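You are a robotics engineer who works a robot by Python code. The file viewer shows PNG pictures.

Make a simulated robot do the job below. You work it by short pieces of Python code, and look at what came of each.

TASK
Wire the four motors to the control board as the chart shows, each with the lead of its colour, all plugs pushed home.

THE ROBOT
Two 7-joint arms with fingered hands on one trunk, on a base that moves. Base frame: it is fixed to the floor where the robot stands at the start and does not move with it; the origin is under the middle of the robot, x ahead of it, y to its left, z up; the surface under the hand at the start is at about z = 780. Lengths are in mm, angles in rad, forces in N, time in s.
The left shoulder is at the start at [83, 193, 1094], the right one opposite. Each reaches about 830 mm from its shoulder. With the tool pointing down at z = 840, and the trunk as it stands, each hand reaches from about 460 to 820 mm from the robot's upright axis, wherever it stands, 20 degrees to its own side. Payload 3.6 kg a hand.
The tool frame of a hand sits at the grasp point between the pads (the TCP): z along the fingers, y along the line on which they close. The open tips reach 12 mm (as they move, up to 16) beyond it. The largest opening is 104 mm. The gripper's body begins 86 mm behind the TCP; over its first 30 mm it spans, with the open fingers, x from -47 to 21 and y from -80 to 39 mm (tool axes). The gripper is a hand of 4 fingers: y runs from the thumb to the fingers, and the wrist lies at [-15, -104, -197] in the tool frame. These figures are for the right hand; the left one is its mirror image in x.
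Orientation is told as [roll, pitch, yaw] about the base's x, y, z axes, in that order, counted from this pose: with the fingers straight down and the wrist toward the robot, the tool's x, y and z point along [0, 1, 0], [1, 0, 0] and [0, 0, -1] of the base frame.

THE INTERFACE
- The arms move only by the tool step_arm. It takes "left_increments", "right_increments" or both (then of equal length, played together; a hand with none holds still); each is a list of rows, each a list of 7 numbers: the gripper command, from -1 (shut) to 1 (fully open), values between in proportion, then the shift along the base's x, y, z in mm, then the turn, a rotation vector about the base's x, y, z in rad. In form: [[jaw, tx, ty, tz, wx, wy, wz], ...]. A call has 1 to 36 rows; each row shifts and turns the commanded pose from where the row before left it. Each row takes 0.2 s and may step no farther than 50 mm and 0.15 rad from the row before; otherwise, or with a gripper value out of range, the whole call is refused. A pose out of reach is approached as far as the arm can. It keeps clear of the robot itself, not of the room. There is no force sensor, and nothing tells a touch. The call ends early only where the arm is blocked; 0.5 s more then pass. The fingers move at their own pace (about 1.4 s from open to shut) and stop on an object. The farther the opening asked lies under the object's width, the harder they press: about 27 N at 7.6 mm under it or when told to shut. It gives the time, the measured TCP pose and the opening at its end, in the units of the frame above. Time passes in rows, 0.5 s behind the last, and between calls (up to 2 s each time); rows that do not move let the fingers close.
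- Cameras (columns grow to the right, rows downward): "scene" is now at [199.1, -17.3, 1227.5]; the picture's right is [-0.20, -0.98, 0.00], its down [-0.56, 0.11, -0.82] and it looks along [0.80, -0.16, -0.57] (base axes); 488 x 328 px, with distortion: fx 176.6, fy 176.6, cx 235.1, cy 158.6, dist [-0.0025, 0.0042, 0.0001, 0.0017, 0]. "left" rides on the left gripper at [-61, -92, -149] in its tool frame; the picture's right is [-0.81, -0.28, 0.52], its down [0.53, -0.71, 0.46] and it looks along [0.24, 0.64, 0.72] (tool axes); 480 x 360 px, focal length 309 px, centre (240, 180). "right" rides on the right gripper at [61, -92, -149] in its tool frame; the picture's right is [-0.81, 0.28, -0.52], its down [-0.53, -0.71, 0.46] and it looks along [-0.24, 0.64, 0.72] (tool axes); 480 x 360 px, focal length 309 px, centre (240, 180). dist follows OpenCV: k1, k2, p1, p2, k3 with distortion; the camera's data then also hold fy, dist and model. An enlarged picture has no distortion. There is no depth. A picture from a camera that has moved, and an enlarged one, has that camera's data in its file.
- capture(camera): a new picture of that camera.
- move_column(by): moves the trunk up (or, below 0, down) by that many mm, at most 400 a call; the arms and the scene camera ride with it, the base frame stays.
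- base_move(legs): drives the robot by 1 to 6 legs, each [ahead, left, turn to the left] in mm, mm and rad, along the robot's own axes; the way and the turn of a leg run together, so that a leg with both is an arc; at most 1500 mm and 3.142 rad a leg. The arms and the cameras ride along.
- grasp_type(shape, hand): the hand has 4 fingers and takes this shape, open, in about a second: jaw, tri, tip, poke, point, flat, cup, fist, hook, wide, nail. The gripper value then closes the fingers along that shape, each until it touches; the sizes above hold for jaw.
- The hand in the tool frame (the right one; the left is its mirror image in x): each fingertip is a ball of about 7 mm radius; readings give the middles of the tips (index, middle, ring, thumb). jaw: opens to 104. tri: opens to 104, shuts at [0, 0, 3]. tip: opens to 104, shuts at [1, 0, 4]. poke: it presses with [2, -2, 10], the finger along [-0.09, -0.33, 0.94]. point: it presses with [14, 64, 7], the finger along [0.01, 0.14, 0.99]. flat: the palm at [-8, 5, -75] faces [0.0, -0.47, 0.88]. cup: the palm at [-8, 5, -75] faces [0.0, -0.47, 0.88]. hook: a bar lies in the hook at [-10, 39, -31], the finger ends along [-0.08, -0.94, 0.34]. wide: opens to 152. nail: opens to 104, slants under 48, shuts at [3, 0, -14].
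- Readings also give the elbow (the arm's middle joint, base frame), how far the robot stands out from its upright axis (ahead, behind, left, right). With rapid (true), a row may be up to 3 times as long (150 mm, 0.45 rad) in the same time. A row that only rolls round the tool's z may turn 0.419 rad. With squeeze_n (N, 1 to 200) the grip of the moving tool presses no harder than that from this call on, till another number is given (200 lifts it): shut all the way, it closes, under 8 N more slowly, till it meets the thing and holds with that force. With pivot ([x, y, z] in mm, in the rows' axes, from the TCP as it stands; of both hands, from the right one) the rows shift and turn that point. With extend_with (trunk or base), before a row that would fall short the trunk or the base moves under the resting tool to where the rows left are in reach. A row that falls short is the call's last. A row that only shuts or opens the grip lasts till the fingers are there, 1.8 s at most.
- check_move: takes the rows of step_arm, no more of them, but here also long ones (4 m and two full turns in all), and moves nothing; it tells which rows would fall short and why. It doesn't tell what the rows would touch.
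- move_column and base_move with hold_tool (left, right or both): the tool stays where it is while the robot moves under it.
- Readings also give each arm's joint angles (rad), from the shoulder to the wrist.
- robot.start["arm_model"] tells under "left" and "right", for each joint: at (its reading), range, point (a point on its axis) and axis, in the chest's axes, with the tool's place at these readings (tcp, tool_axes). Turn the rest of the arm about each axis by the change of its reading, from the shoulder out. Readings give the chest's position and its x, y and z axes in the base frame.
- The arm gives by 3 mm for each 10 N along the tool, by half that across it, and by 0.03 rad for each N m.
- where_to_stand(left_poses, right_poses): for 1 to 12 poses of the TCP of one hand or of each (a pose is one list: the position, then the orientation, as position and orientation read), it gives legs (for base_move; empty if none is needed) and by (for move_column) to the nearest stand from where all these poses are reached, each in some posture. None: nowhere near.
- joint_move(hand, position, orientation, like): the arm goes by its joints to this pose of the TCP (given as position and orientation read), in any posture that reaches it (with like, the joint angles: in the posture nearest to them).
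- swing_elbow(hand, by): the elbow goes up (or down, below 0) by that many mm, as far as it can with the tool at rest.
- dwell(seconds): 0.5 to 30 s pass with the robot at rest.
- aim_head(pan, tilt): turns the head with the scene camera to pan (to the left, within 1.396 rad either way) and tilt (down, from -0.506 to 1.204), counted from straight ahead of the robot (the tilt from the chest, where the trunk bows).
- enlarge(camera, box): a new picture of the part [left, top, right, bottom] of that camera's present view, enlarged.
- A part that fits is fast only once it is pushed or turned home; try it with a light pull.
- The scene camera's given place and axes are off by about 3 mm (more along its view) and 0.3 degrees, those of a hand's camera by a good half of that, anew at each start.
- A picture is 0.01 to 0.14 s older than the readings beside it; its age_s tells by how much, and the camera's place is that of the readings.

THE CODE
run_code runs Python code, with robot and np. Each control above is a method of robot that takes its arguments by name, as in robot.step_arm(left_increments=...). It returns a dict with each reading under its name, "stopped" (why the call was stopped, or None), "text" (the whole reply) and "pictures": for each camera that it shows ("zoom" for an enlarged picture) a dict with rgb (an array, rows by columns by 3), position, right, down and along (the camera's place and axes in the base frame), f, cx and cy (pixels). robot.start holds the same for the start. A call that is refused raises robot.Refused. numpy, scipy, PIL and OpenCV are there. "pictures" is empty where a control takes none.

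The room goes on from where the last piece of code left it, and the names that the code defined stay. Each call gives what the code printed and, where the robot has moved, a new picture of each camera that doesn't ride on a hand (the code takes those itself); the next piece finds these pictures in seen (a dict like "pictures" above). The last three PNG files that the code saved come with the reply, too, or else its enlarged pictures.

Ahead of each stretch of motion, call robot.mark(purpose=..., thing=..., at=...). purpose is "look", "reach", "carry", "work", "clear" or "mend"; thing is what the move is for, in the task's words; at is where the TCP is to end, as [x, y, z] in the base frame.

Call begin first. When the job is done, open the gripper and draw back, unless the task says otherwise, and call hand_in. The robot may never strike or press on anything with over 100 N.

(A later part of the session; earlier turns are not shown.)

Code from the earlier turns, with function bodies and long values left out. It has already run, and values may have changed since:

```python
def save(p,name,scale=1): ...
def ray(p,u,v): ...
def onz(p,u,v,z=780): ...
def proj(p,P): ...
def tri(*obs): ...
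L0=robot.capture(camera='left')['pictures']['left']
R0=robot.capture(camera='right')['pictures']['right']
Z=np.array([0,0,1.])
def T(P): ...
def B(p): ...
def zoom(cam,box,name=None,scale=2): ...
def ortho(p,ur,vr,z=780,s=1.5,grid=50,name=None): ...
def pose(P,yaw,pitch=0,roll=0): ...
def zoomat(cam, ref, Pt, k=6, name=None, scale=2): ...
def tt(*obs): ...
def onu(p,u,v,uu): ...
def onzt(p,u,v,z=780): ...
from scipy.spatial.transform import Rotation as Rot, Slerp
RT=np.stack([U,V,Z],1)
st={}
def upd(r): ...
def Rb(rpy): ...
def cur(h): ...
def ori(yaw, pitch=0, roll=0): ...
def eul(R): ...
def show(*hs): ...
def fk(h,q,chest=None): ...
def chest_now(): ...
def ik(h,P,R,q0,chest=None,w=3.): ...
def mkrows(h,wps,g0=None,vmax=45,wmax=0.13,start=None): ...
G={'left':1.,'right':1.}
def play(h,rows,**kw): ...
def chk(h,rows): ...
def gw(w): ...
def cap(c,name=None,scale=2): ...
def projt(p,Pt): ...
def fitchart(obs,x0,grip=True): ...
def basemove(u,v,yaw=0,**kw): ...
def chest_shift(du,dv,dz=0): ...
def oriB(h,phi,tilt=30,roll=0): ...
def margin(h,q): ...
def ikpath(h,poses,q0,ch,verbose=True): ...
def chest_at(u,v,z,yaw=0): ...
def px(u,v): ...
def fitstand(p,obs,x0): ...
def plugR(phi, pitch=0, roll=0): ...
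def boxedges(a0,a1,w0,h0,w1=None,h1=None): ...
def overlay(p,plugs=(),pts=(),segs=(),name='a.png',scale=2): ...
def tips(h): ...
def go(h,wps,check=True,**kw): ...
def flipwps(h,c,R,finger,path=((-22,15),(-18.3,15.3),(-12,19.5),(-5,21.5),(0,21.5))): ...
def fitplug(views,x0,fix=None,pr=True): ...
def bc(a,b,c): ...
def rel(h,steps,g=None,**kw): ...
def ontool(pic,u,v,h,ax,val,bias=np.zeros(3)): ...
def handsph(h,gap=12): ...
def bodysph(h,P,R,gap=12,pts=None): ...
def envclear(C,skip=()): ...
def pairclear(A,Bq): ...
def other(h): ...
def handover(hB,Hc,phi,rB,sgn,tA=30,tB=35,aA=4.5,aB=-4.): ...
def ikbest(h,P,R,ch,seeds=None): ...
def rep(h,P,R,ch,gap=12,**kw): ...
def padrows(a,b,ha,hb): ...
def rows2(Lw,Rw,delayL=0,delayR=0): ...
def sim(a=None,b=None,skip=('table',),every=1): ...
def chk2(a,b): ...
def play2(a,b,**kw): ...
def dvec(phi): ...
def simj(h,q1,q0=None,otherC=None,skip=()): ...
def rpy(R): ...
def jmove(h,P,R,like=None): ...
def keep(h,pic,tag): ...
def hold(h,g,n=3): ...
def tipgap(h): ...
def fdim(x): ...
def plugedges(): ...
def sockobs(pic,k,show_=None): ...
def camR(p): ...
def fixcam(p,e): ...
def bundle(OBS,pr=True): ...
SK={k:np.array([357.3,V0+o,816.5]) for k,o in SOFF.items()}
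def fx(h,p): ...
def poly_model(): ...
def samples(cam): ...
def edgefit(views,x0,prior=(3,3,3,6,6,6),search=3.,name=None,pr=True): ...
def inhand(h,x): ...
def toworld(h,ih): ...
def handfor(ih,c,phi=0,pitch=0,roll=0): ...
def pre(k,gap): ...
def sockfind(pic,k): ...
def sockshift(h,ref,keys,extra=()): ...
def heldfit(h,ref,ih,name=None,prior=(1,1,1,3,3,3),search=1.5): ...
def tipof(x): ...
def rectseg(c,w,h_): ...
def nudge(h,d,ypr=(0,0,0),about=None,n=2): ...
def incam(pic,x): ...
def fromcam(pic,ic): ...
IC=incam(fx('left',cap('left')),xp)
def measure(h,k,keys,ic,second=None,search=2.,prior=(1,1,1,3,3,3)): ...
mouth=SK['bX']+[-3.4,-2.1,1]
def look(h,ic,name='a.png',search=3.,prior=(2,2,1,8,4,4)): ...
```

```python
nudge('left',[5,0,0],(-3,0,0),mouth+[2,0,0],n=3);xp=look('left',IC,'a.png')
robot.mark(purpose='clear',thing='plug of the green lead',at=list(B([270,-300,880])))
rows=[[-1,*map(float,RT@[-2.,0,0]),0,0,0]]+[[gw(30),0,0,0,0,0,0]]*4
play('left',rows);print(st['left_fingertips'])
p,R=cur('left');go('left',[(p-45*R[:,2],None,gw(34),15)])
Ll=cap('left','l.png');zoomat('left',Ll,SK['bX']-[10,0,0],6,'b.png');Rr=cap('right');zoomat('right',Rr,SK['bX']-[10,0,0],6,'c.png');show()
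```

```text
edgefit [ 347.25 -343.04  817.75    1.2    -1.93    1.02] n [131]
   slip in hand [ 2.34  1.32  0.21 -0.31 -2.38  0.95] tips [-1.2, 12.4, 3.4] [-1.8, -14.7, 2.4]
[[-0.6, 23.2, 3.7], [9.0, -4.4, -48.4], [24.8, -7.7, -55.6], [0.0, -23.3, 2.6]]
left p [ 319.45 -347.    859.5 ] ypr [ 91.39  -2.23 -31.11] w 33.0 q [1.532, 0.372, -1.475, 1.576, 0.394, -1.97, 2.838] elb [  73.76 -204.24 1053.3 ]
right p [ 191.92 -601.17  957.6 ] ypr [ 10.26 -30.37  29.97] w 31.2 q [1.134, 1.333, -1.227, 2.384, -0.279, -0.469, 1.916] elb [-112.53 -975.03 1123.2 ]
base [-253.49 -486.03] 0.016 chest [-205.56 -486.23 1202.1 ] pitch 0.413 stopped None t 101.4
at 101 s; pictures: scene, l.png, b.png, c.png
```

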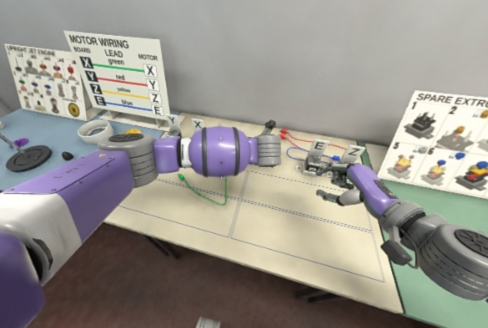

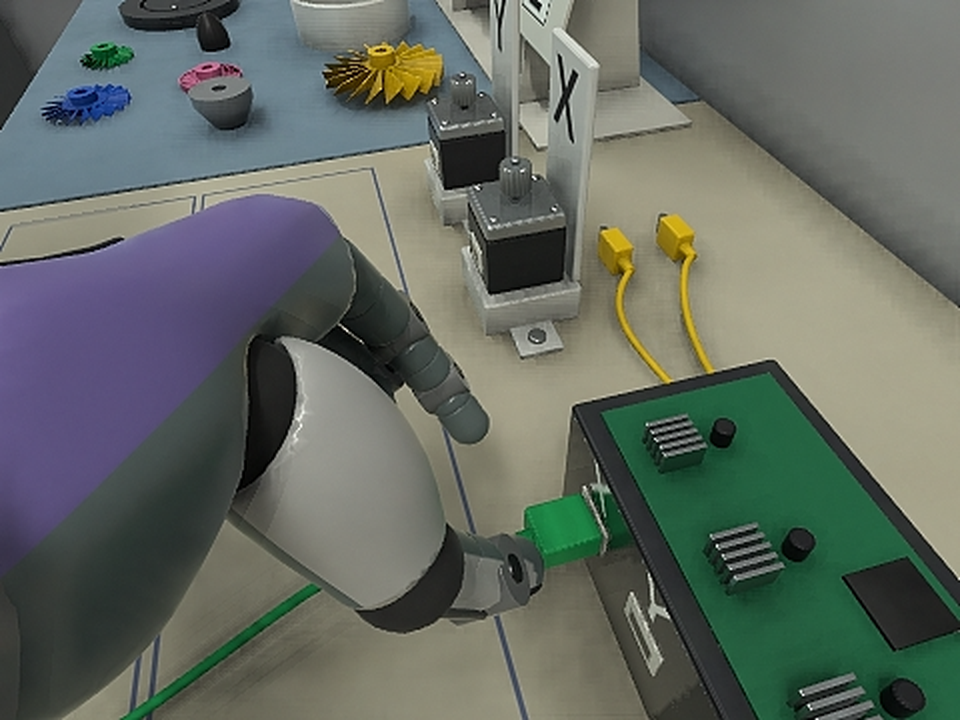

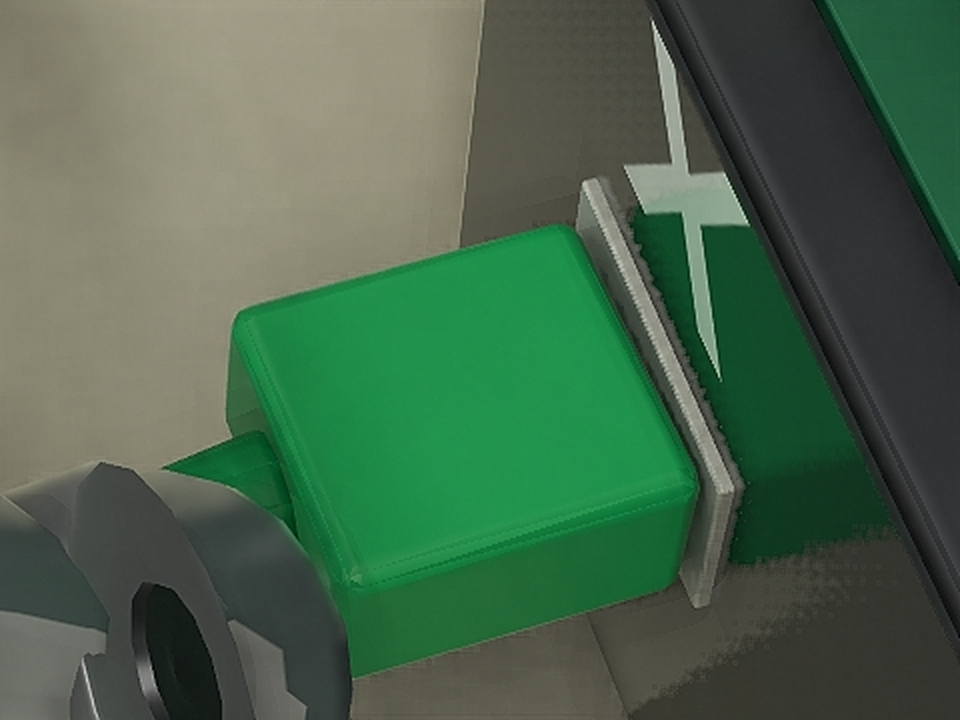

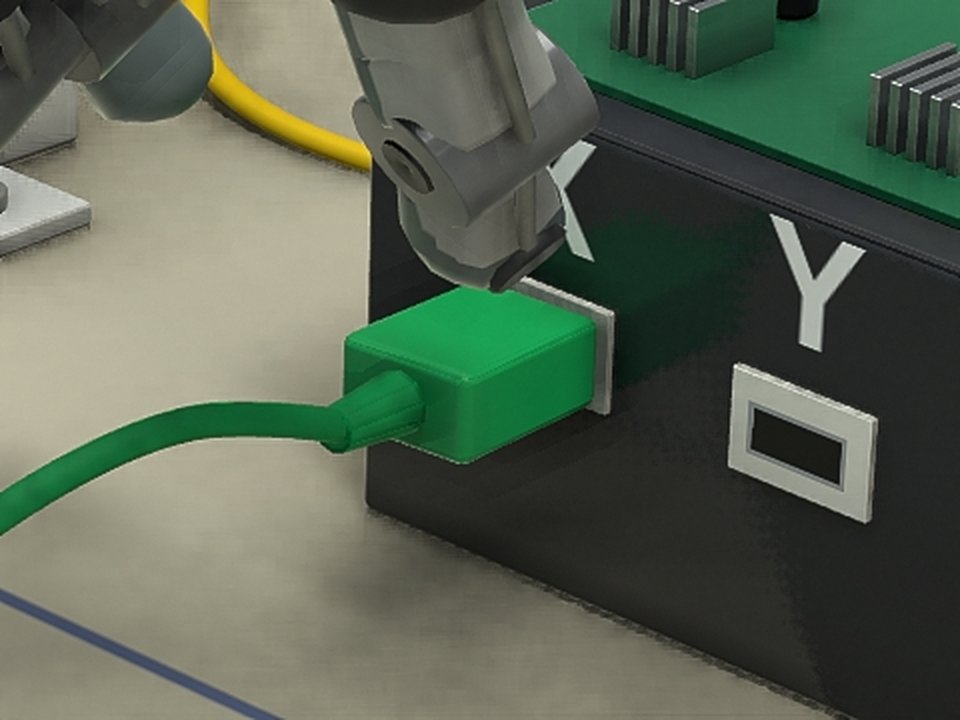

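```python
S=cap('scene');Zs=zoomat('scene',S,[200,-190,786],6,'a.png')
print(onzt(Zs,240,163,786))
```

```text
[ 200.72 -187.29  786.  ]
at 101 s; pictures: a.png
```

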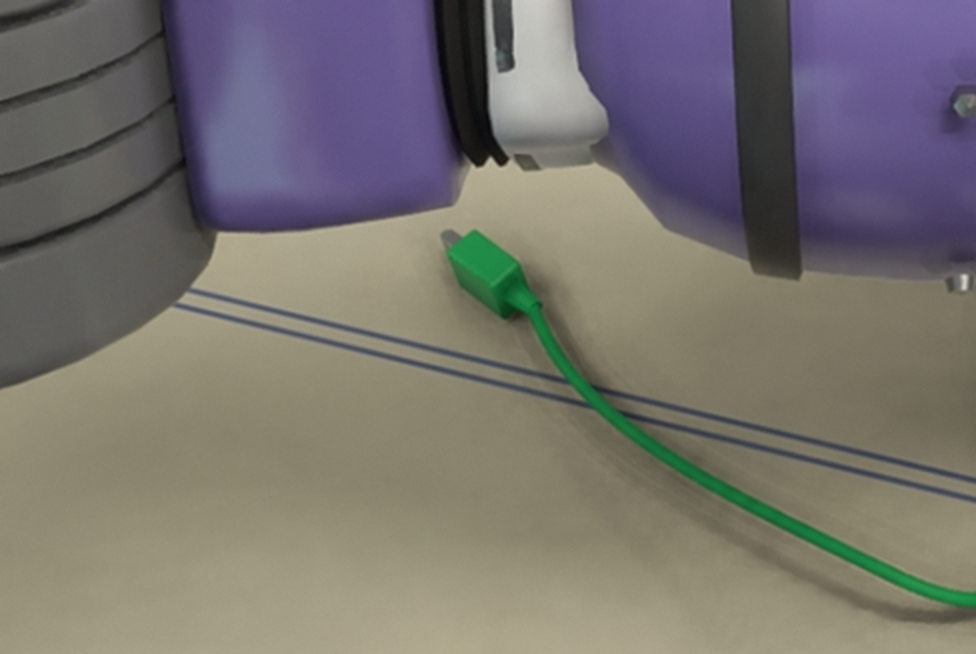

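```python
Lb=onzt(Zs,*px(470,230),798);Lc=onzt(Zs,*px(521,267),798);Ld=onzt(Zs,*px(447,249),798);Le=onzt(Zs,*px(493,290),798)
c1=(Lb+Lc+Ld+Le)/4+[-5.1,8.9,-9];dd=(Lb+Ld-Lc-Le);ph1=np.degrees(np.arctan2(dd[1],dd[0]));print(c1,ph1)
def giver(h,c,phi,tilt=30,roll=0,a=4.5):
    R=oriB(h,phi+180,tilt,roll);return np.array(c,float)+a*dvec(phi)-R@[0,-1,3.5],R
chN=chest_at(-250,-30,1202)
PA0,RA0=giver('left',c1,ph1)
qg,Cg=rep('left',PA0,RA0,chN,30)
(PA,RA),(PB,RB)=handover('right',[190,-130,930],70,35,-1)
qa,CA=rep('left',PA,RA,chN);qb,CB=rep('right',PB,RB,chN,32);print(pairclear(CA,CB))
PRw=np.array([225,-310,1000.]);RRw=oriB('right',70,35,25);qRw,CRw=rep('right',PRw,RRw,chN,34);print(pairclear(Cg,CRw))
rep('right',[340,-176,821],oriB('right',0,32),chN)
sh=np.array([-3.5,-456,0])
PLp=PA0-110*RA0[:,2];qLp,_=rep('left',PLp,RA0,chN,34)
simj('right',qRw)
p_,R_,pts=fk('right',qRw);simj('left',qLp,otherC=bodysph('right',p_,R_,34,pts))
```

```text
[ 211.25 -174.29  789.  ] 65.72758572825455
  left q [ 0.91  0.18 -0.92  1.58  0.59 -0.94  0.65] err 0.0 marg 0.58 elb [-21. 196. 930.] wr [165. -24. 955.] [(84.5, 'motY', 21), (85.9, 'motX', 21)]
  left q [ 0.65  0.51 -0.98  2.04 -0.93 -0.31  1.67] err 0.0 marg 0.47 elb [-103.  295.  923.] wr [ 46.  48. 940.] [(181.5, 'motX', 0), (184.3, 'motY', 0)]
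  right q [ 0.94  0.8  -0.54  2.12  1.12 -1.51  1.56] err 0.0 marg 0.4 elb [ -50. -437. 1011.] wr [ 149. -255. 1117.] [(149.2, 'motX', 4), (150.5, 'pulX', 4)]
(11.3, (8, 7))
  right q [ 0.91  1.24 -0.33  1.92  1.49 -1.3   1.13] err 0.0 marg 0.59 elb [-109. -515. 1111.] wr [ 154. -418. 1183.] [(179.0, 'sinks', 2), (180.0, 'board', 0)]
(179.3, (27, 7))
  right q [ 0.85 -0.02 -0.47  1.46 -0.64 -1.69  2.08] err 0.0 marg 0.32 elb [ -29. -202.  924.] wr [223. -72. 980.] [(11.9, 'motX', 7), (13.0, 'pedX', 7)]
  left q [ 1.03  0.3  -0.81  1.78  0.76 -1.17  0.68] err 0.0 marg 0.7 elb [  8. 233. 959.] wr [ 188.   26. 1051.] [(93.8, 'motY', 17), (95.2, 'pulY', 21)]
simj right (100.7, 'pulZ', 0, np.float64(0.5)) (83.0, (0, 26), np.float64(0.0)) [[192.0, -600.0, 958.0], [246.0, -661.0, 954.0], [271.0, -716.0, 947.0], [269.0, -753.0, 943.0], [249.0, -766.0, 951.0], [218.0, -761.0, 980.0]]
simj left (17.2, 'table', 0, np.float64(0.4)) (179.7, (27, 7), np.float64(0.6000000000000001)) [[318.0, -345.0, 860.0], [291.0, -412.0, 825.0], [261.0, -472.0, 815.0], [236.0, -519.0, 822.0], [223.0, -552.0, 842.0], [223.0, -569.0, 867.0]]
at 101 s; pictures: none, as the robot has not moved
```

```python
robot.mark(purpose='reach',thing='second plug of the green lead',at=list(B(PLp)))
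jmove('right',PRw+sh,RRw,qRw)
R1=Slerp([0,1],Rot.from_matrix([cur('left')[1],RA0]))(.45).as_matrix()
a=mkrows('left',[([285,-420,915],R1,None,40),(PLp+sh+[0,0,15],RA0,None,40)]);sim(a,None,skip=())
t=robot.check_move(left_increments=a)['text'];print(t[:250])
if 'short' not in t:
    play('left',a);basemove(-250,-30,0);upd(robot.aim_head(pan=-0.2,tilt=0.9))
show()
Ll=cap('left','l.png');S=cap('scene','s.png',2)
```

```text
sim 16 {'pair': (187.8, (2, 0), 15), 'left': (42.1, 'board', 0, 0), 'right': (142.4, 'chart2', 6, 0)} ikerr {'left': np.float64(0.0), 'right': 0}
    left [ 1.91  0.48 -1.85  1.8   0.92 -0.55  1.41] elb [  94. -170. 1154.]
    right [ 0.9   1.28 -0.29  1.94  1.5  -1.27  1.14] elb [-114. -975. 1118.]
every row is in reach
left fingertips at the last pose, as now bent (base frame): [[629.0, -391.0, 900.0], [636.0, -348.0, 939.0], [648.0, -334.0, 939.0], [597.0, -354.0, 901.0]]
left p [ 235.36 -125.48  903.5 ] ypr [-25.38   0.17 -30.25] w 33.0 q [1.913, 0.49, -1.841, 1.81, 0.93, -0.553, 1.408] elb [ 105.04  282.1  1155.6 ]
right p [ 222.07 -317.45  999.3 ] ypr [-20.97  24.81  35.01] w 31.7 q [0.901, 1.278, -0.297, 1.943, 1.501, -1.269, 1.138] elb [-114.12 -516.48 1115.  ]
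base [-245.49  -28.3 ] -0.008 chest [-201.48  -30.05 1202.4 ] pitch 0.409 stopped None t 113.6
at 114 s; pictures: scene, l.png, s.png
```

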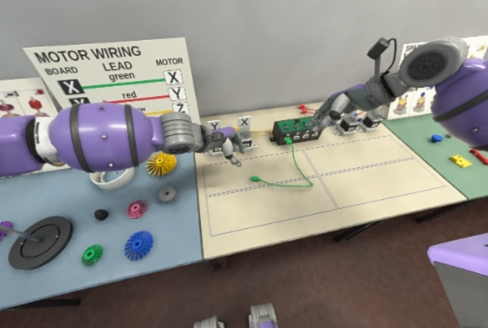

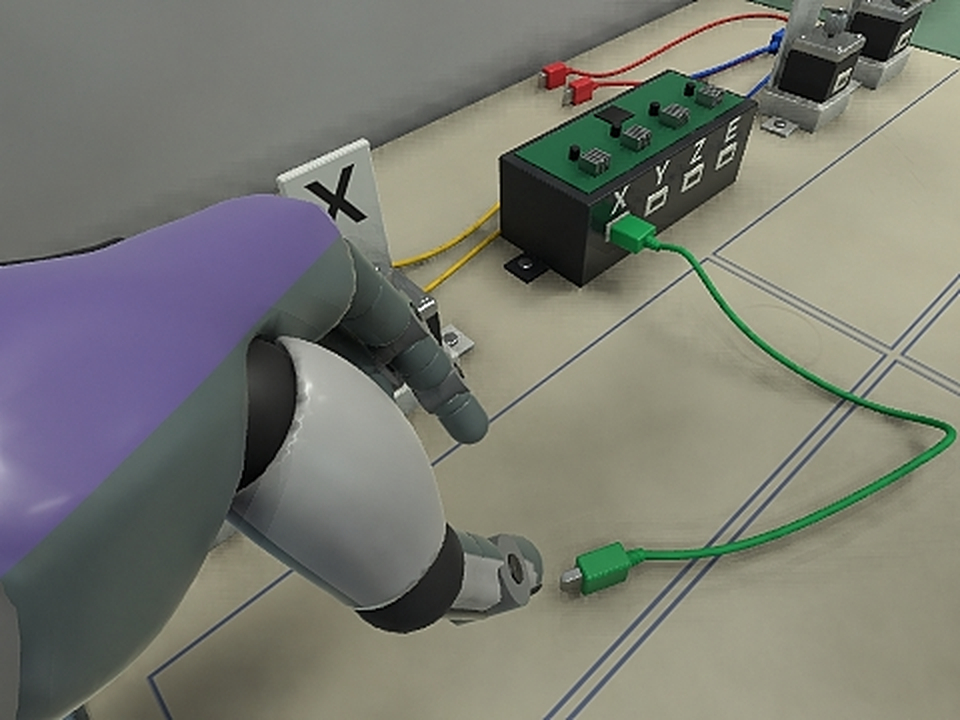

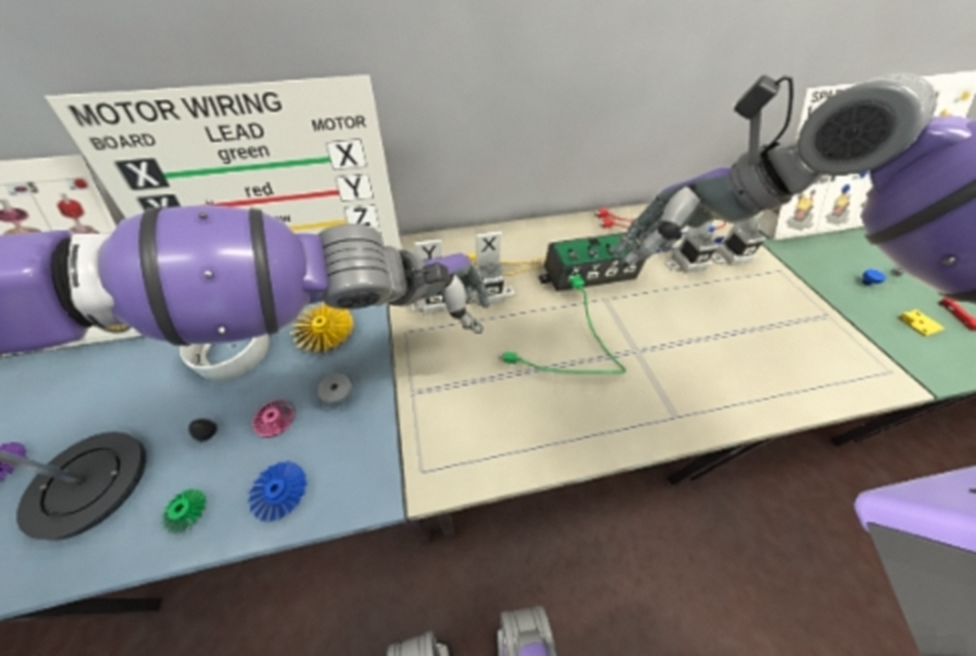

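```python
c0=onzt(Ll,*px(604,567),790);print(c0)
Zp=fx('left',zoomat('left',Ll,c0,6))
xg=edgefit([Zp],np.r_[onzt(fx('left',Ll),*px(604,567),789),62,0,90],prior=(5,5,.5,10,2,10),search=4,name='a.png')
```

```text
[ 217.93 -174.53  790.  ]
edgefit [ 220.25 -172.9   789.02   67.58   -1.02   93.45] n [252]
at 114 s; pictures: a.png
```

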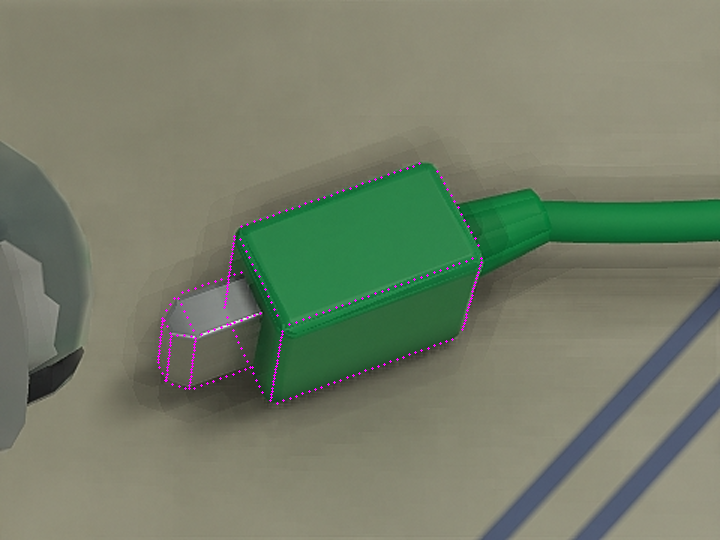

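```python
PIN={'left':np.array([2.,-1,3.5]),'right':np.array([2.8,-1,3.5])}
def giver(h,c,phi,tilt=30,roll=0,a=4.5):
    R=oriB(h,phi+180,tilt,roll);return np.array(c,float)+a*dvec(phi)-R@PIN[h],R
def campose(h,ref):
    """tool pose that goes with this picture's (uncorrected) camera data"""
    sg=-1 if h=='left' else 1
    if h not in MOUNT:
        pic={'left':L0,'right':R0}[h];P=np.array(robot.start[h+'_position']);R=Rb(robot.start[h+'_orientation'])
        MOUNT[h]=(np.array([61.*sg,-92,-149]),R.T@camR(pic))
    o,Rm=MOUNT[h];R=RT.T@camR(ref)@Rm.T;return T(ref['position'])-R@o,R
MOUNT={}
def pinchrel(h,ref,x):
    p,R=campose(h,ref);Rp=plugR(*x[3:]);q=Rp.T@(p+R@PIN[h]-x[:3]);print('pinch in plug axes',q,'pinch line',Rp.T@R[:,1]);return q
PA0,RA0=giver('left',[xg[0],xg[1],789.5],xg[3])
robot.mark(purpose='reach',thing='second plug of the green lead',at=list(B(PA0)))
go('left',[(PA0-30*RA0[:,2],RA0,gw(32),25),(PA0-8*RA0[:,2],None,None,11),(PA0,None,None,4)]);show('left')
Ll=cap('left');xg2=edgefit([fx('left',zoomat('left',Ll,xg[:3],5))],xg,prior=(3,3,3,3,3,3),search=3,name='a.png');pinchrel('left',Ll,xg2);print(campose('left',Ll)[0])
```

```text
left p [ 224.76 -168.34  794.  ] ypr [-22.29   0.   -30.14] w 32.9 q [1.59, 0.321, -1.787, 1.576, 0.565, -0.552, 1.553] elb [  94.99  233.89 1062.1 ]
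base [-245.49  -28.3 ] -0.008 chest [-200.17  -29.79 1203.7 ] pitch 0.408 stopped None t 115.5
edgefit [ 221.83 -172.91  790.49   67.45   -0.74   94.22] n [211]
pinch in plug axes [7.11 1.16 0.47] pinch line [0.01 0.08 1.  ]
[ 225.97 -166.93  795.73]
at 116 s; pictures: scene, a.png
```

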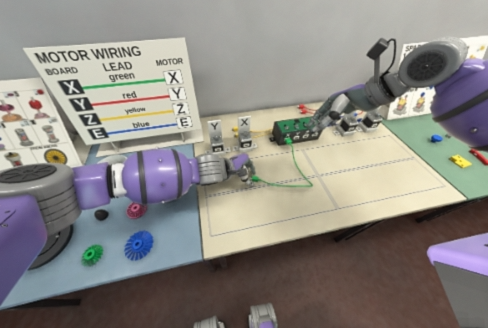

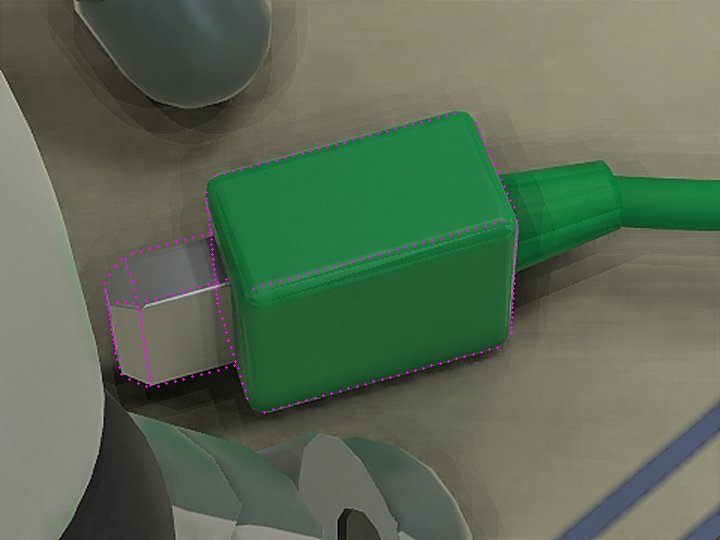

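```python
rel('left',[-2.6*dvec(xg[3])-Z*.6]);hold('left',-1,5);print('gap',tipgap('left'),st['left_fingertips'])
Hc=np.array([200,-140,920.])
def handover(hB,Hc,phi,rB,sgn,tA=30,tB=35,aA=4.5,aB=-4.):
    hA=other(hB);d=dvec(phi);Hc=np.array(Hc,float)
    RB=oriB(hB,phi,tB,rB);RA=oriB(hA,phi+180,tA,-(rB+90*sgn))
    return (Hc+aA*d-RA@(PIN[hA]+[0,-2,0]),RA),(Hc+aB*d-RB@PIN[hB],RB)
(PA,RA),(PB,RB)=handover('right',Hc,70,35,-1)
Ll=cap('left');xa=edgefit([fx('left',zoomat('left',Ll,xg[:3],5))],xg2,prior=(3,3,3,3,3,3),search=3,name='c.png');pinchrel('left',Ll,xa);ICA=incam(fx('left',Ll),xa)
pl,_=cur('left')
a,b=rows2([(pl+[0,5,25],None,-1,12),(PA,RA,-1,22)],[(PB-50*RB[:,2],RB,gw(34),22)],delayR=4);sim(a,b)
robot.mark(purpose='carry',thing='second plug of the green lead (to the other hand, turning it flat)',at=list(B(PA)))
if 19<tipgap('left')<25 and chk2(a,b):play2(a,b);show()
def hofit(hA,hB,ICA):
    rA=cap(hA);rB=cap(hB);x0=fromcam(fx(hA,rA),ICA)
    xA=edgefit([fx(hA,zoomat(hA,rA,x0[:3],5))],x0,prior=(1.5,1.5,1.5,4,4,4),search=3,name='a.png')
    xB=edgefit([fx(hB,zoomat(hB,rB,xA[:3],6))],xA,prior=(1.5,1.5,1.5,2,2,2),search=4.5,name='b.png')
    print('giver:',end=' ');pinchrel(hA,rA,xA);print('taker:',end=' ');q=pinchrel(hB,rB,xB);print('taker by giver cam:',end=' ');q2=pinchrel(hB,rB,xA)
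    return xA,xB,q,q2
xA,xB,q,q2=hofit('left','right',ICA)
```

```text
gap 20.3 [[-0.1, 9.9, 4.4], [7.6, -2.8, -58.7], [24.8, -5.4, -66.1], [-0.2, -10.3, 2.0]]
edgefit [ 223.42 -174.65  789.28   65.37   -2.16   96.26] n [161]
pinch in plug axes [ 3.56  1.45 -2.67] pinch line [0.04 0.11 0.99]
sim 11 {'pair': (33.0, (2, 7), 10), 'left': (79.7, 'motY', 21, 0), 'right': (145.7, 'pulX', 4, 10)} ikerr {'left': np.float64(0.0), 'right': np.float64(0.0)}
    left [ 0.96  0.58 -1.3   1.99 -1.12 -0.54  2.02] elb [-40. 308. 956.]
    right [ 1.07  0.94 -0.55  2.03  1.28 -1.45  1.47] elb [ -51. -466. 1049.]
reach ok
left p [ 199.31 -131.88  924.4 ] ypr [-20.28 -55.   -29.79] w 7.0 q [0.939, 0.576, -1.276, 1.995, -1.119, -0.52, 2.011] elb [-45.86 306.03 951.7 ]
right p [ 209.33 -183.75  954.5 ] ypr [-20.28  34.72  35.07] w 32.6 q [1.066, 0.942, -0.543, 2.044, 1.278, -1.449, 1.477] elb [ -49.98 -466.8  1048.6 ]
base [-245.49  -28.3 ] -0.008 chest [-200.73  -29.27 1203.2 ] pitch 0.409 stopped None t 121.3
edgefit [ 204.03 -137.27  922.67   70.23   -2.9    40.11] n [160]
edgefit [ 203.03 -137.92  924.05   68.01   -2.96   40.36] n [146]
giver: pinch in plug axes [ 3.9   1.33 -2.66] pinch line [0.04 0.09 1.  ]
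taker: pinch in plug axes [-32.28   4.14  38.98] pinch line [-0.  -1.   0.1]
taker by giver cam: pinch in plug axes [-34.03   6.45  38.77] pinch line [-0.03 -0.99  0.1 ]
at 121 s; pictures: scene, c.png, a.png, b.png
```

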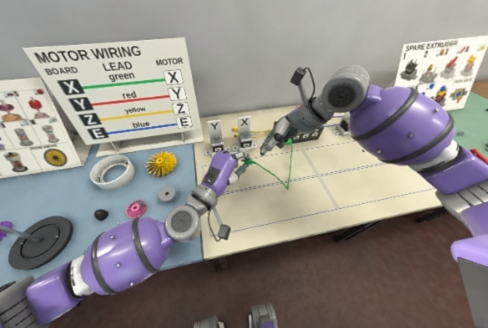

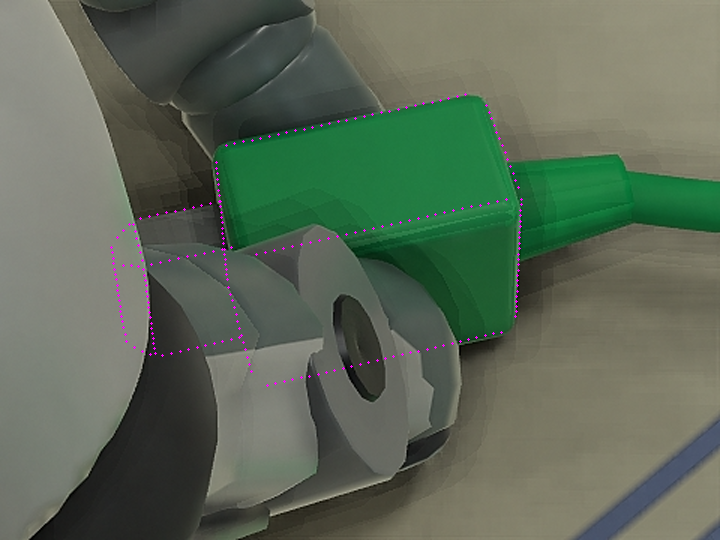

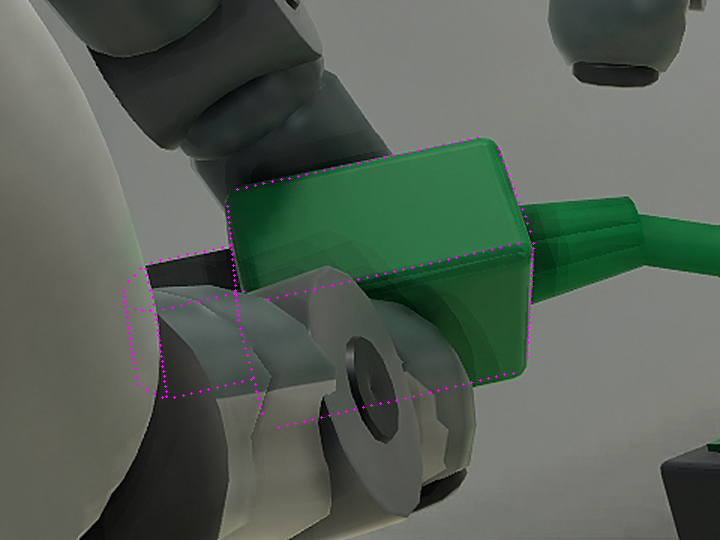

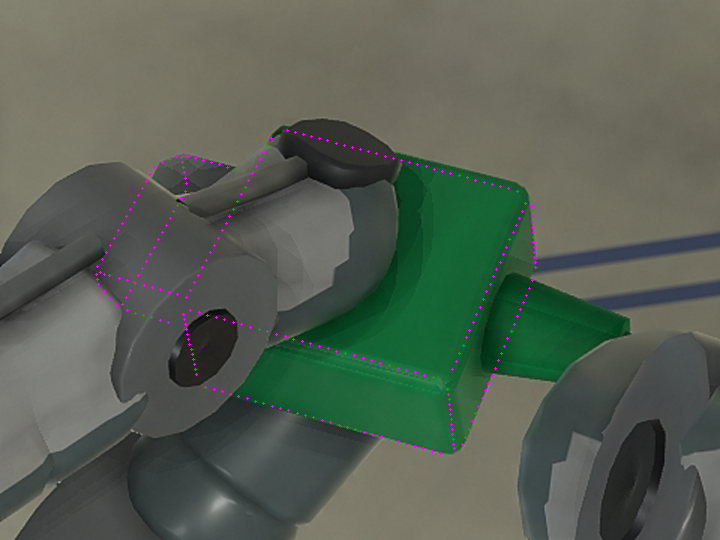

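```python
def takerR(hB,x,tB=35):
    Rp=plugR(*x[3:]);_,Rc=cur(hB);best=None
    for fl in(0,180):
        R=Rp@plugR(0,0,fl)@oriB(hB,0,tB);a=np.linalg.norm(Rot.from_matrix(R@Rc.T).as_rotvec())
        if best is None or a<best[0]:best=(a,R)
    return best[1]
def approach(hB,x,q,aB=-4.,tB=35,fr=(.3,.25,.2,.13,.08,.04)):
    p,Rc=cur(hB);Rp=plugR(*x[3:]);R=takerR(hB,x,tB);d=Rp@(np.array([aB,0,0])-q)-(R-Rc)@PIN[hB];rv=Rot.from_matrix(R@Rc.T).as_rotvec()
    ax=R[:,2];dl=d-ax*(d@ax);da=d-dl;rows=[]
    for i,f in enumerate(fr):
        k=(.5,.3,.2,0,0,0,0,0)[i];rows.append([float(G[hB])]+list(map(float,RT@(da*f+dl*k)))+list(map(float,RT@rv*k)))
    robot.mark(purpose='reach',thing='plug (handover)',at=list(B(p+d)));return play(hB,rows)
xm=np.r_[xB[:3],(xA[3:]+xB[3:])/2]
approach('right',xm,q*.65+q2*.35);show('right')
xA,xB,q,q2=hofit('left','right',ICA)
```

```text
right p [ 201.29 -146.24  922.1 ] ypr [-18.45  40.28  38.85] w 32.6 q [1.005, 0.862, -0.585, 2.012, 1.255, -1.395, 1.513] elb [ -51.6  -447.89 1025.  ]
base [-245.49  -28.3 ] -0.008 chest [-200.74  -29.5  1203.2 ] pitch 0.409 stopped None t 123.0
edgefit [ 201.72 -138.48  924.56   69.23    1.7    43.29] n [118]
edgefit [ 203.19 -139.99  925.38   73.13    1.32   43.85] n [157]
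giver: pinch in plug axes [ 5.87 -1.14 -2.57] pinch line [-0.01  0.15  0.99]
taker: pinch in plug axes [-1.46 -2.78 -2.92] pinch line [-0.   -1.    0.06]
taker by giver cam: pinch in plug axes [-2.35 -3.68 -0.99] pinch line [ 0.05 -1.    0.06]
at 124 s; pictures: scene, a.png, b.png
```

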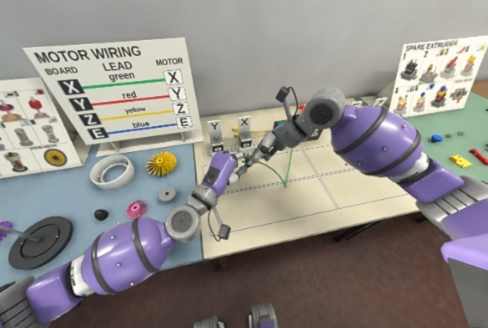

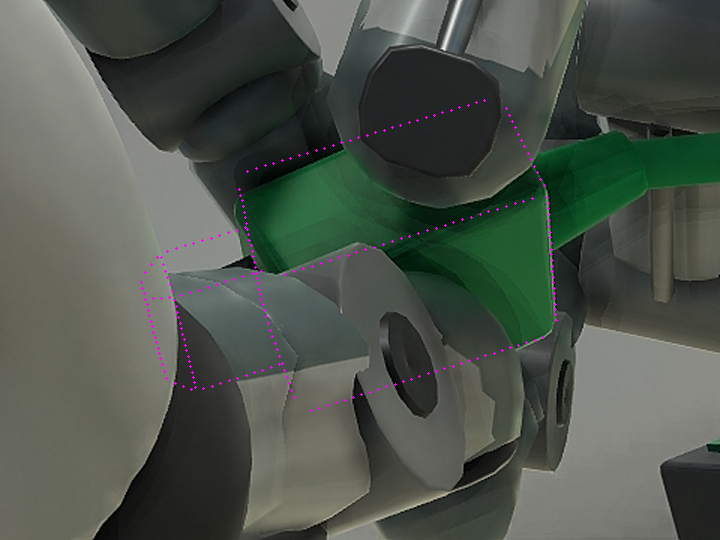

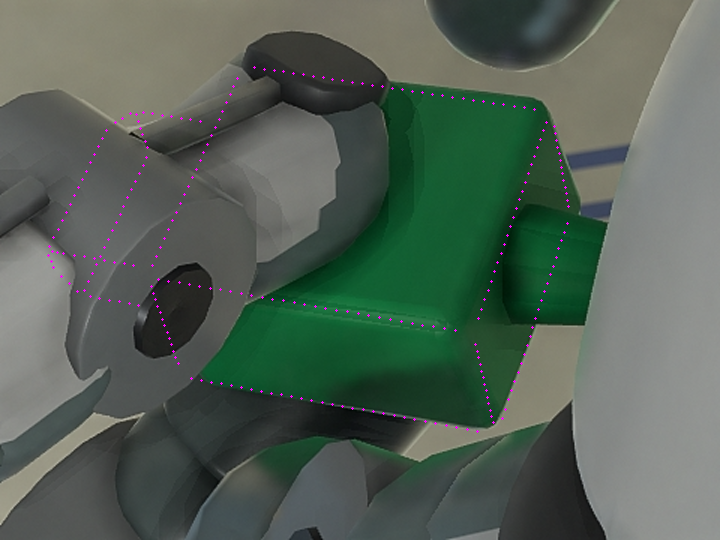

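```python
rA=cap('left');rB=cap('right')
ZA=fx('left',zoomat('left',rA,xA[:3],5));ZB=fx('right',zoomat('right',rB,xB[:3],5))
xB2=edgefit([ZB],xB,prior=(2,2,2,8,8,6),search=1,name='b.png');xB2=edgefit([ZB],xB2,prior=(2,2,2,8,8,6),search=1,name='b.png')
xA2=edgefit([ZA],np.r_[xB2[:3]+[0,1,-1],xB2[3:]],prior=(2,2,2,3,3,3),search=3,name='a.png')
pinchrel('right',rB,xB2);pinchrel('right',rB,xA2);pinchrel('left',rA,xA2)
S=cap('scene');zoomat('scene',S,xB[:3]+[0,-20,0],6,'c.png')
```

```text
edgefit [ 203.47 -140.75  927.48   76.4     9.38   44.03] n [173]
edgefit [ 203.52 -140.92  928.02   76.45    9.97   44.16] n [167]
edgefit [ 203.66 -139.7   924.22   78.08   10.65   45.69] n [125]
pinch in plug axes [ 0.34 -4.17 -5.11] pinch line [ 0.05 -1.    0.07]
pinch in plug axes [-1.48 -1.86 -2.47] pinch line [ 0.04 -1.    0.09]
pinch in plug axes [ 7.01  0.57 -2.49] pinch line [-0.23  0.17  0.96]
at 124 s; pictures: b.png, a.png, c.png
```

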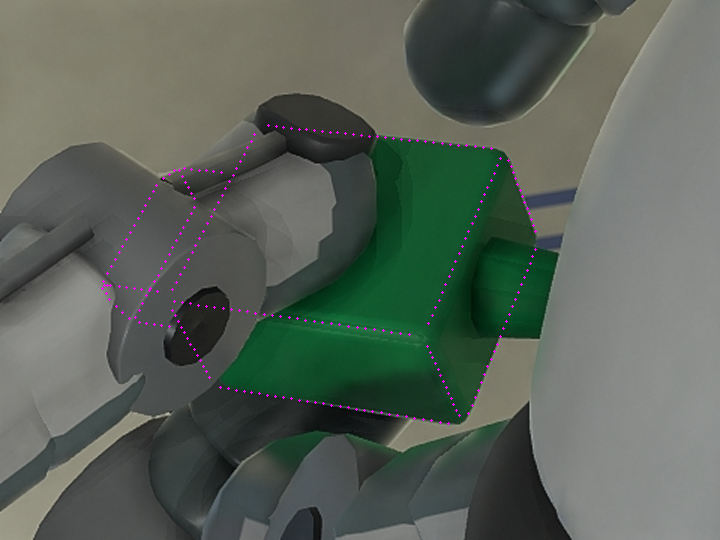

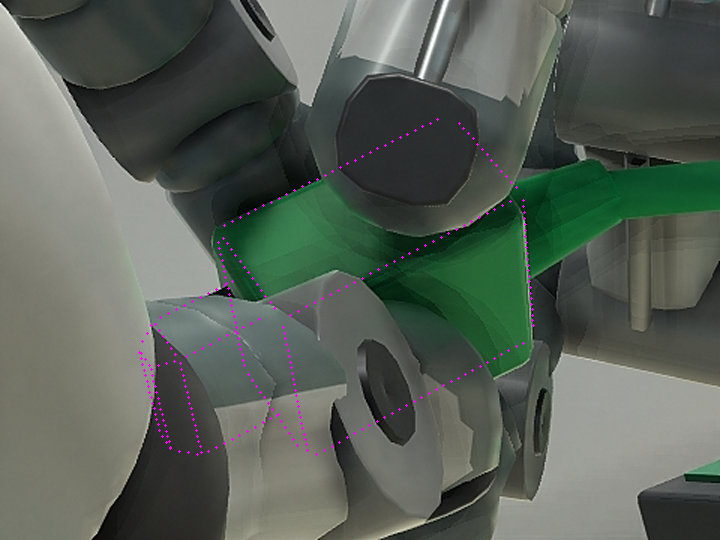

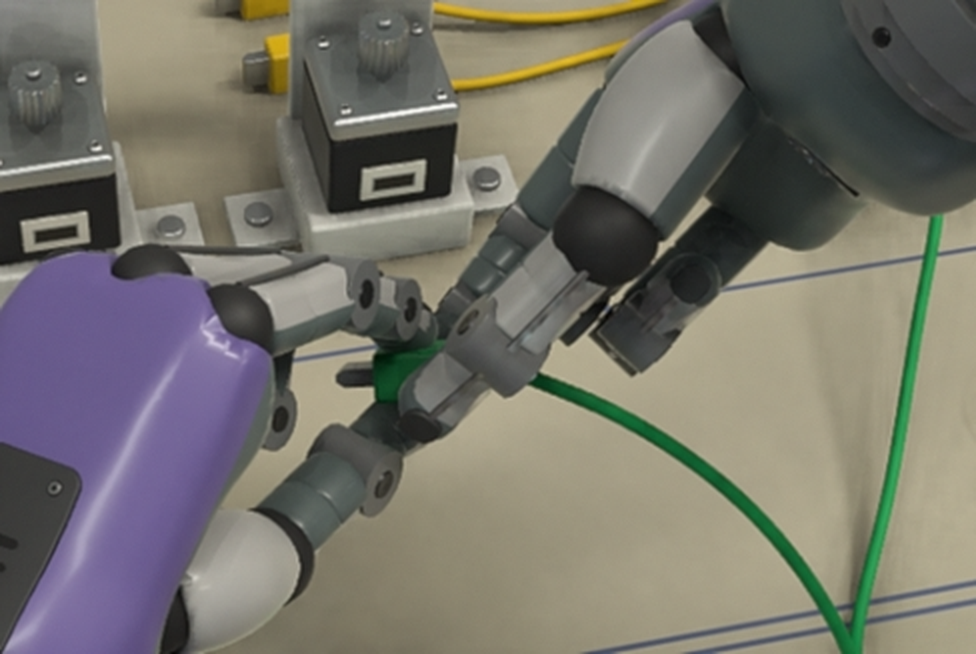

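```python
print(st['left_fingertips'],tipgap('left'))
Rp=plugR(*xB2[3:]);robot.mark(purpose='reach',thing='plug (handover)',at=list(B(cur('right')[0]+Rp@[-3.2,2.8,3.5])))
rel('right',[Rp@np.array([-1.6,1.4,1.75])]*2);print(st['left_fingertips'],tipgap('left'))
def hofit2(hA,hB,x0):
    rA=cap(hA);rB=cap(hB);ZA=fx(hA,zoomat(hA,rA,x0[:3],5));ZB=fx(hB,zoomat(hB,rB,x0[:3],5))
    xB=edgefit([ZB],x0,prior=(2,2,2,8,8,6),search=4,pr=False);xB=edgefit([ZB],np.r_[x0[:3]*.3+xB[:3]*.7,xB[3:]],prior=(1.2,1.2,1.2,8,8,6),search=2,name='b.png')
    xA=edgefit([ZA],xB,prior=(1.5,1.5,1.5,3,3,3),search=4,name='a.png')
    print('giver:',end=' ');pinchrel(hA,rA,xA);print('taker:',end=' ');q=pinchrel(hB,rB,xB);print('taker by giver cam:',end=' ');q2=pinchrel(hB,rB,xA)
    return xA,xB,q,q2
xA,xB,q,q2=hofit2('left','right',np.r_[203.5,-140.3,925.5,76,8,44])
```

```text
[[-1.7, 9.2, 4.0], [7.7, -2.8, -59.6], [25.5, -4.0, -66.3], [-2.4, -10.6, 1.6]] 20.0
[[-0.8, 9.6, 3.7], [7.7, -2.8, -59.6], [25.5, -4.0, -66.3], [-4.6, -10.0, 1.3]] 20.1
edgefit [ 202.22 -140.85  927.74   76.23   10.42   43.18] n [155]
edgefit [ 202.   -137.82  923.89   74.76    7.42   45.63] n [146]
giver: pinch in plug axes [ 5.37 -0.73 -1.36] pinch line [-0.15  0.18  0.97]
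taker: pinch in plug axes [-3.45  0.09 -0.51] pinch line [ 0.06 -1.    0.05]
taker by giver cam: pinch in plug axes [-6.8   1.89  2.81] pinch line [ 0.04 -0.99  0.09]
at 124 s; pictures: scene, b.png, a.png
```

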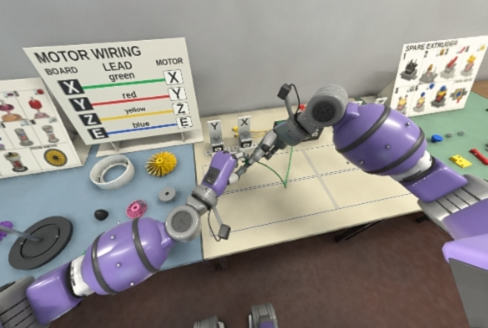

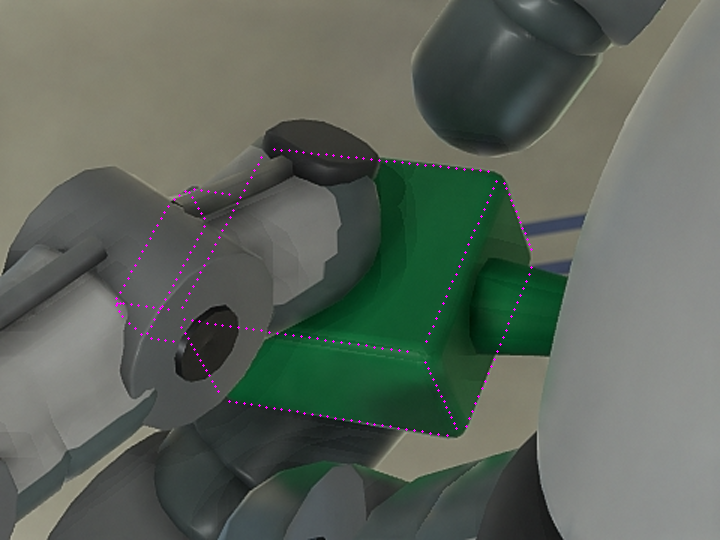

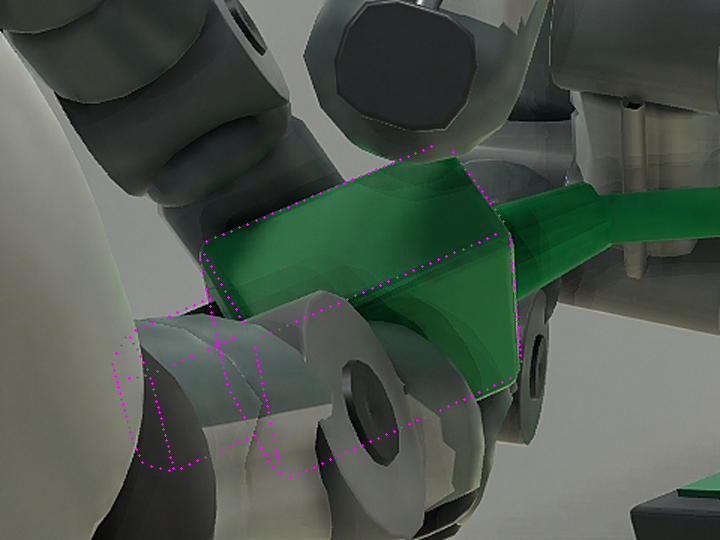

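```python
Rp=plugR(*xB[3:]);robot.mark(purpose='carry',thing='second plug of the green lead (handover)',at=list(B(cur('right')[0])))
rel('right',[Rp@np.array([1.2,-.5,-.6])]);hold('right',-1,3);print('gap',tipgap('right'),st['right_fingertips'])
if 26<tipgap('right')<31:
    pl,Rl=cur('left');PLpark=np.array([215,110,930.])
    robot.mark(purpose='clear',thing='second plug of the green lead',at=list(B(PLpark)))
    rows=[[gw(26),0,0,0,0,0,0]]*3+mkrows('left',[(pl-45*Rl[:,2],None,gw(26),15),(PLpark,oriB('left',-100,30,30),gw(32),40)],g0=gw(26))
    t=robot.check_move(left_increments=rows)['text'];print(t[:100])
    if 'short' not in t:play('left',rows)
show();print(st['right_fingertips'])
Rr=cap('right');ZR=fx('right',zoomat('right',Rr,xB[:3]+Rp[:,0]*5,6))
xh=edgefit([ZR],xB,prior=(3,3,3,8,8,8),search=4,pr=False);xh=edgefit([ZR],xh,prior=(3,3,3,8,8,8),search=1,name='a.png');pinchrel('right',Rr,xh)
Ll=cap('left','l.png')
```

```text
gap 27.7 [[1.3, 14.1, 4.1], [-8.5, -4.2, -55.2], [-24.5, -6.0, -64.1], [-0.1, -13.5, 3.0]]
every row is in reach
left fingertips at the last pose, as now bent (base frame): [[889.0, 250.0, 93
left p [216.28 109.8  930.5 ] ypr [ -9.51 -30.25 -30.14] w 27.7 q [1.068, 1.316, -1.199, 2.241, -0.452, -0.349, 2.066] elb [-109.53  457.77 1116.7 ]
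right p [ 200.69 -147.83  926.5 ] ypr [-18.22  40.11  38.96] w 10.5 q [1.014, 0.864, -0.579, 2.011, 1.265, -1.403, 1.513] elb [ -50.45 -448.25 1027.8 ]
base [-245.49  -28.3 ] -0.008 chest [-200.87  -29.45 1203.7 ] pitch 0.408 stopped None t 130.8
[[0.3, 13.1, 3.8], [-8.6, -3.2, -57.8], [-24.8, -3.7, -64.3], [1.2, -13.7, 3.2]]
edgefit [ 202.48 -138.27  923.29   70.69    1.88   38.68] n [161]
pinch in plug axes [-4.88  1.45  3.48] pinch line [ 0.04 -1.   -0.03]
at 131 s; pictures: scene, a.png, l.png
```

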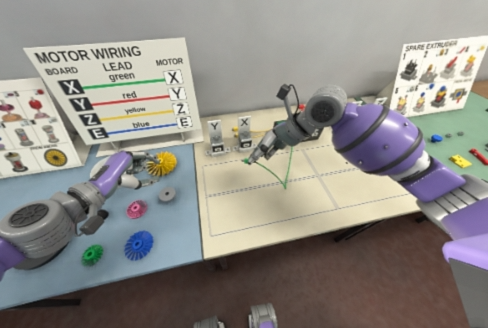

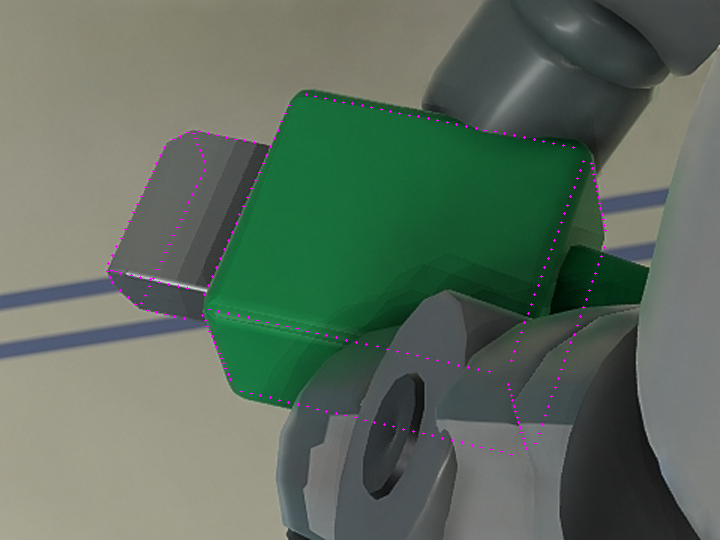

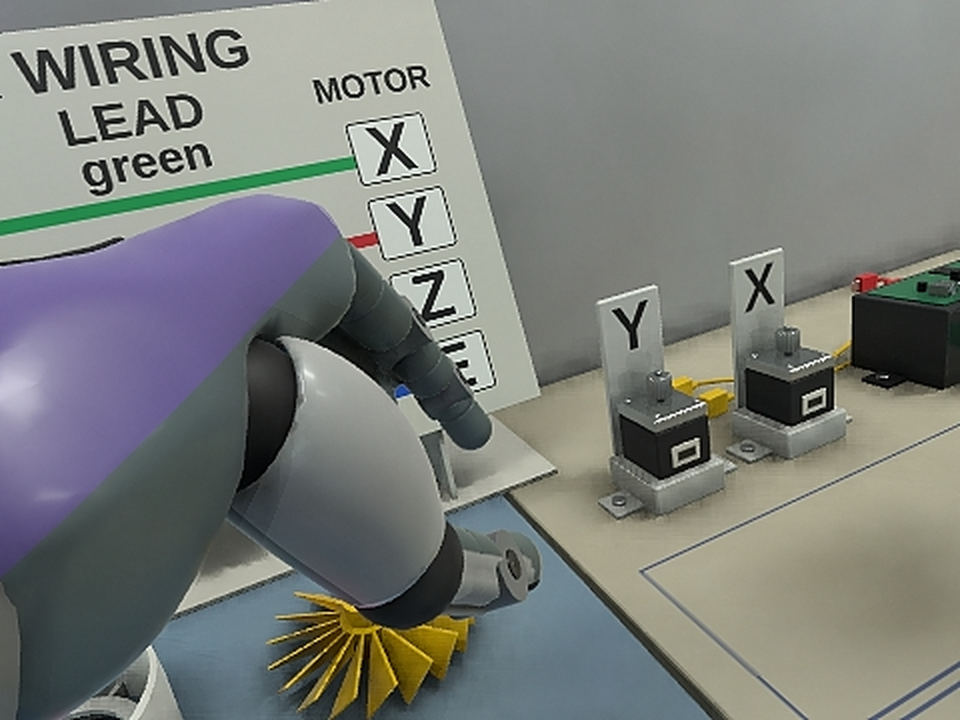

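```python
def ihcam(h,ref,x):
    p,R=campose(h,ref);return R.T@(x[:3]-p),R.T@plugR(*x[3:])
def slide(h,ref,x):
    """slide the fit along the line of sight until it lies midway between the fingertips"""
    p,R=campose(h,ref);d=x[:3]-T(ref['position']);d/=np.linalg.norm(d);ym=(st[h+'_fingertips'][0][1]+st[h+'_fingertips'][3][1])/2
    k=(ym-R[:,1]@(x[:3]-p))/(R[:,1]@d);print('slide',round(k,2));return np.r_[x[:3]+d*k*.6,x[3:]]
def level(x):
    x=x.copy();x[5]=(x[5]+90)%180-90;return x
xh=slide('right',Rr,xh);IH=ihcam('right',Rr,xh);IC=incam(fx('right',Rr),xh)
P1,R1=handfor(IH,pre('mX',12));print(P1,eul(R1))
b=mkrows('right',[(P1+[-35,0,28],R1,-1,30),(P1,R1,-1,14)]);sim(None,b)
t=robot.check_move(right_increments=b)['text'];print(t[:250])
robot.mark(purpose='carry',thing='second plug of the green lead to motor X',at=list(B(P1)))
if 'short' not in t:play('right',b);show()
Rr=cap('right','r.png');Ll=cap('left');zoomat('left',Ll,SK['mX']-[20,0,0],6,'b.png');zoomat('right',Rr,SK['mX']-[14,0,0],4,'a.png')
```

```text
slide -2.1
[ 316.16 -176.49  819.81] [-87.99   1.52  39.66]
sim 15 {'pair': (136.2, (0, 26), 14), 'left': (133.0, 'fan', 0, 0), 'right': (33.0, 'pedX', 0, 14)} ikerr {'left': 0, 'right': np.float64(0.0)}
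    left [ 1.07  1.32 -1.2   2.24 -0.45 -0.35  2.07] elb [-111.  458. 1115.]
    right [ 1.03  0.35 -0.99  1.65 -0.23 -1.81  2.57] elb [  -6. -306.  951.]
every row is in reach
right fingertips at the last pose, as now bent (base frame): [[854.0, -57.0, 817.0], [816.0, -26.0, 859.0], [801.0, -19.0, 854.0], [863.0, -32.0, 818.0]]
left p [216.33 108.95 931.8 ] ypr [ -9.51 -30.37 -30.08] w 27.7 q [1.072, 1.316, -1.201, 2.244, -0.449, -0.354, 2.061] elb [-111.58  459.15 1114.3 ]
right p [ 315.93 -177.33  820.9 ] ypr [-87.95   1.72  39.36] w 10.3 q [1.019, 0.342, -0.969, 1.662, -0.243, -1.808, 2.543] elb [  -6.42 -306.15  949.3 ]
base [-245.49  -28.3 ] -0.008 chest [-200.65  -29.46 1203.3 ] pitch 0.409 stopped None t 134.2
at 134 s; pictures: scene, r.png, b.png, a.png
```

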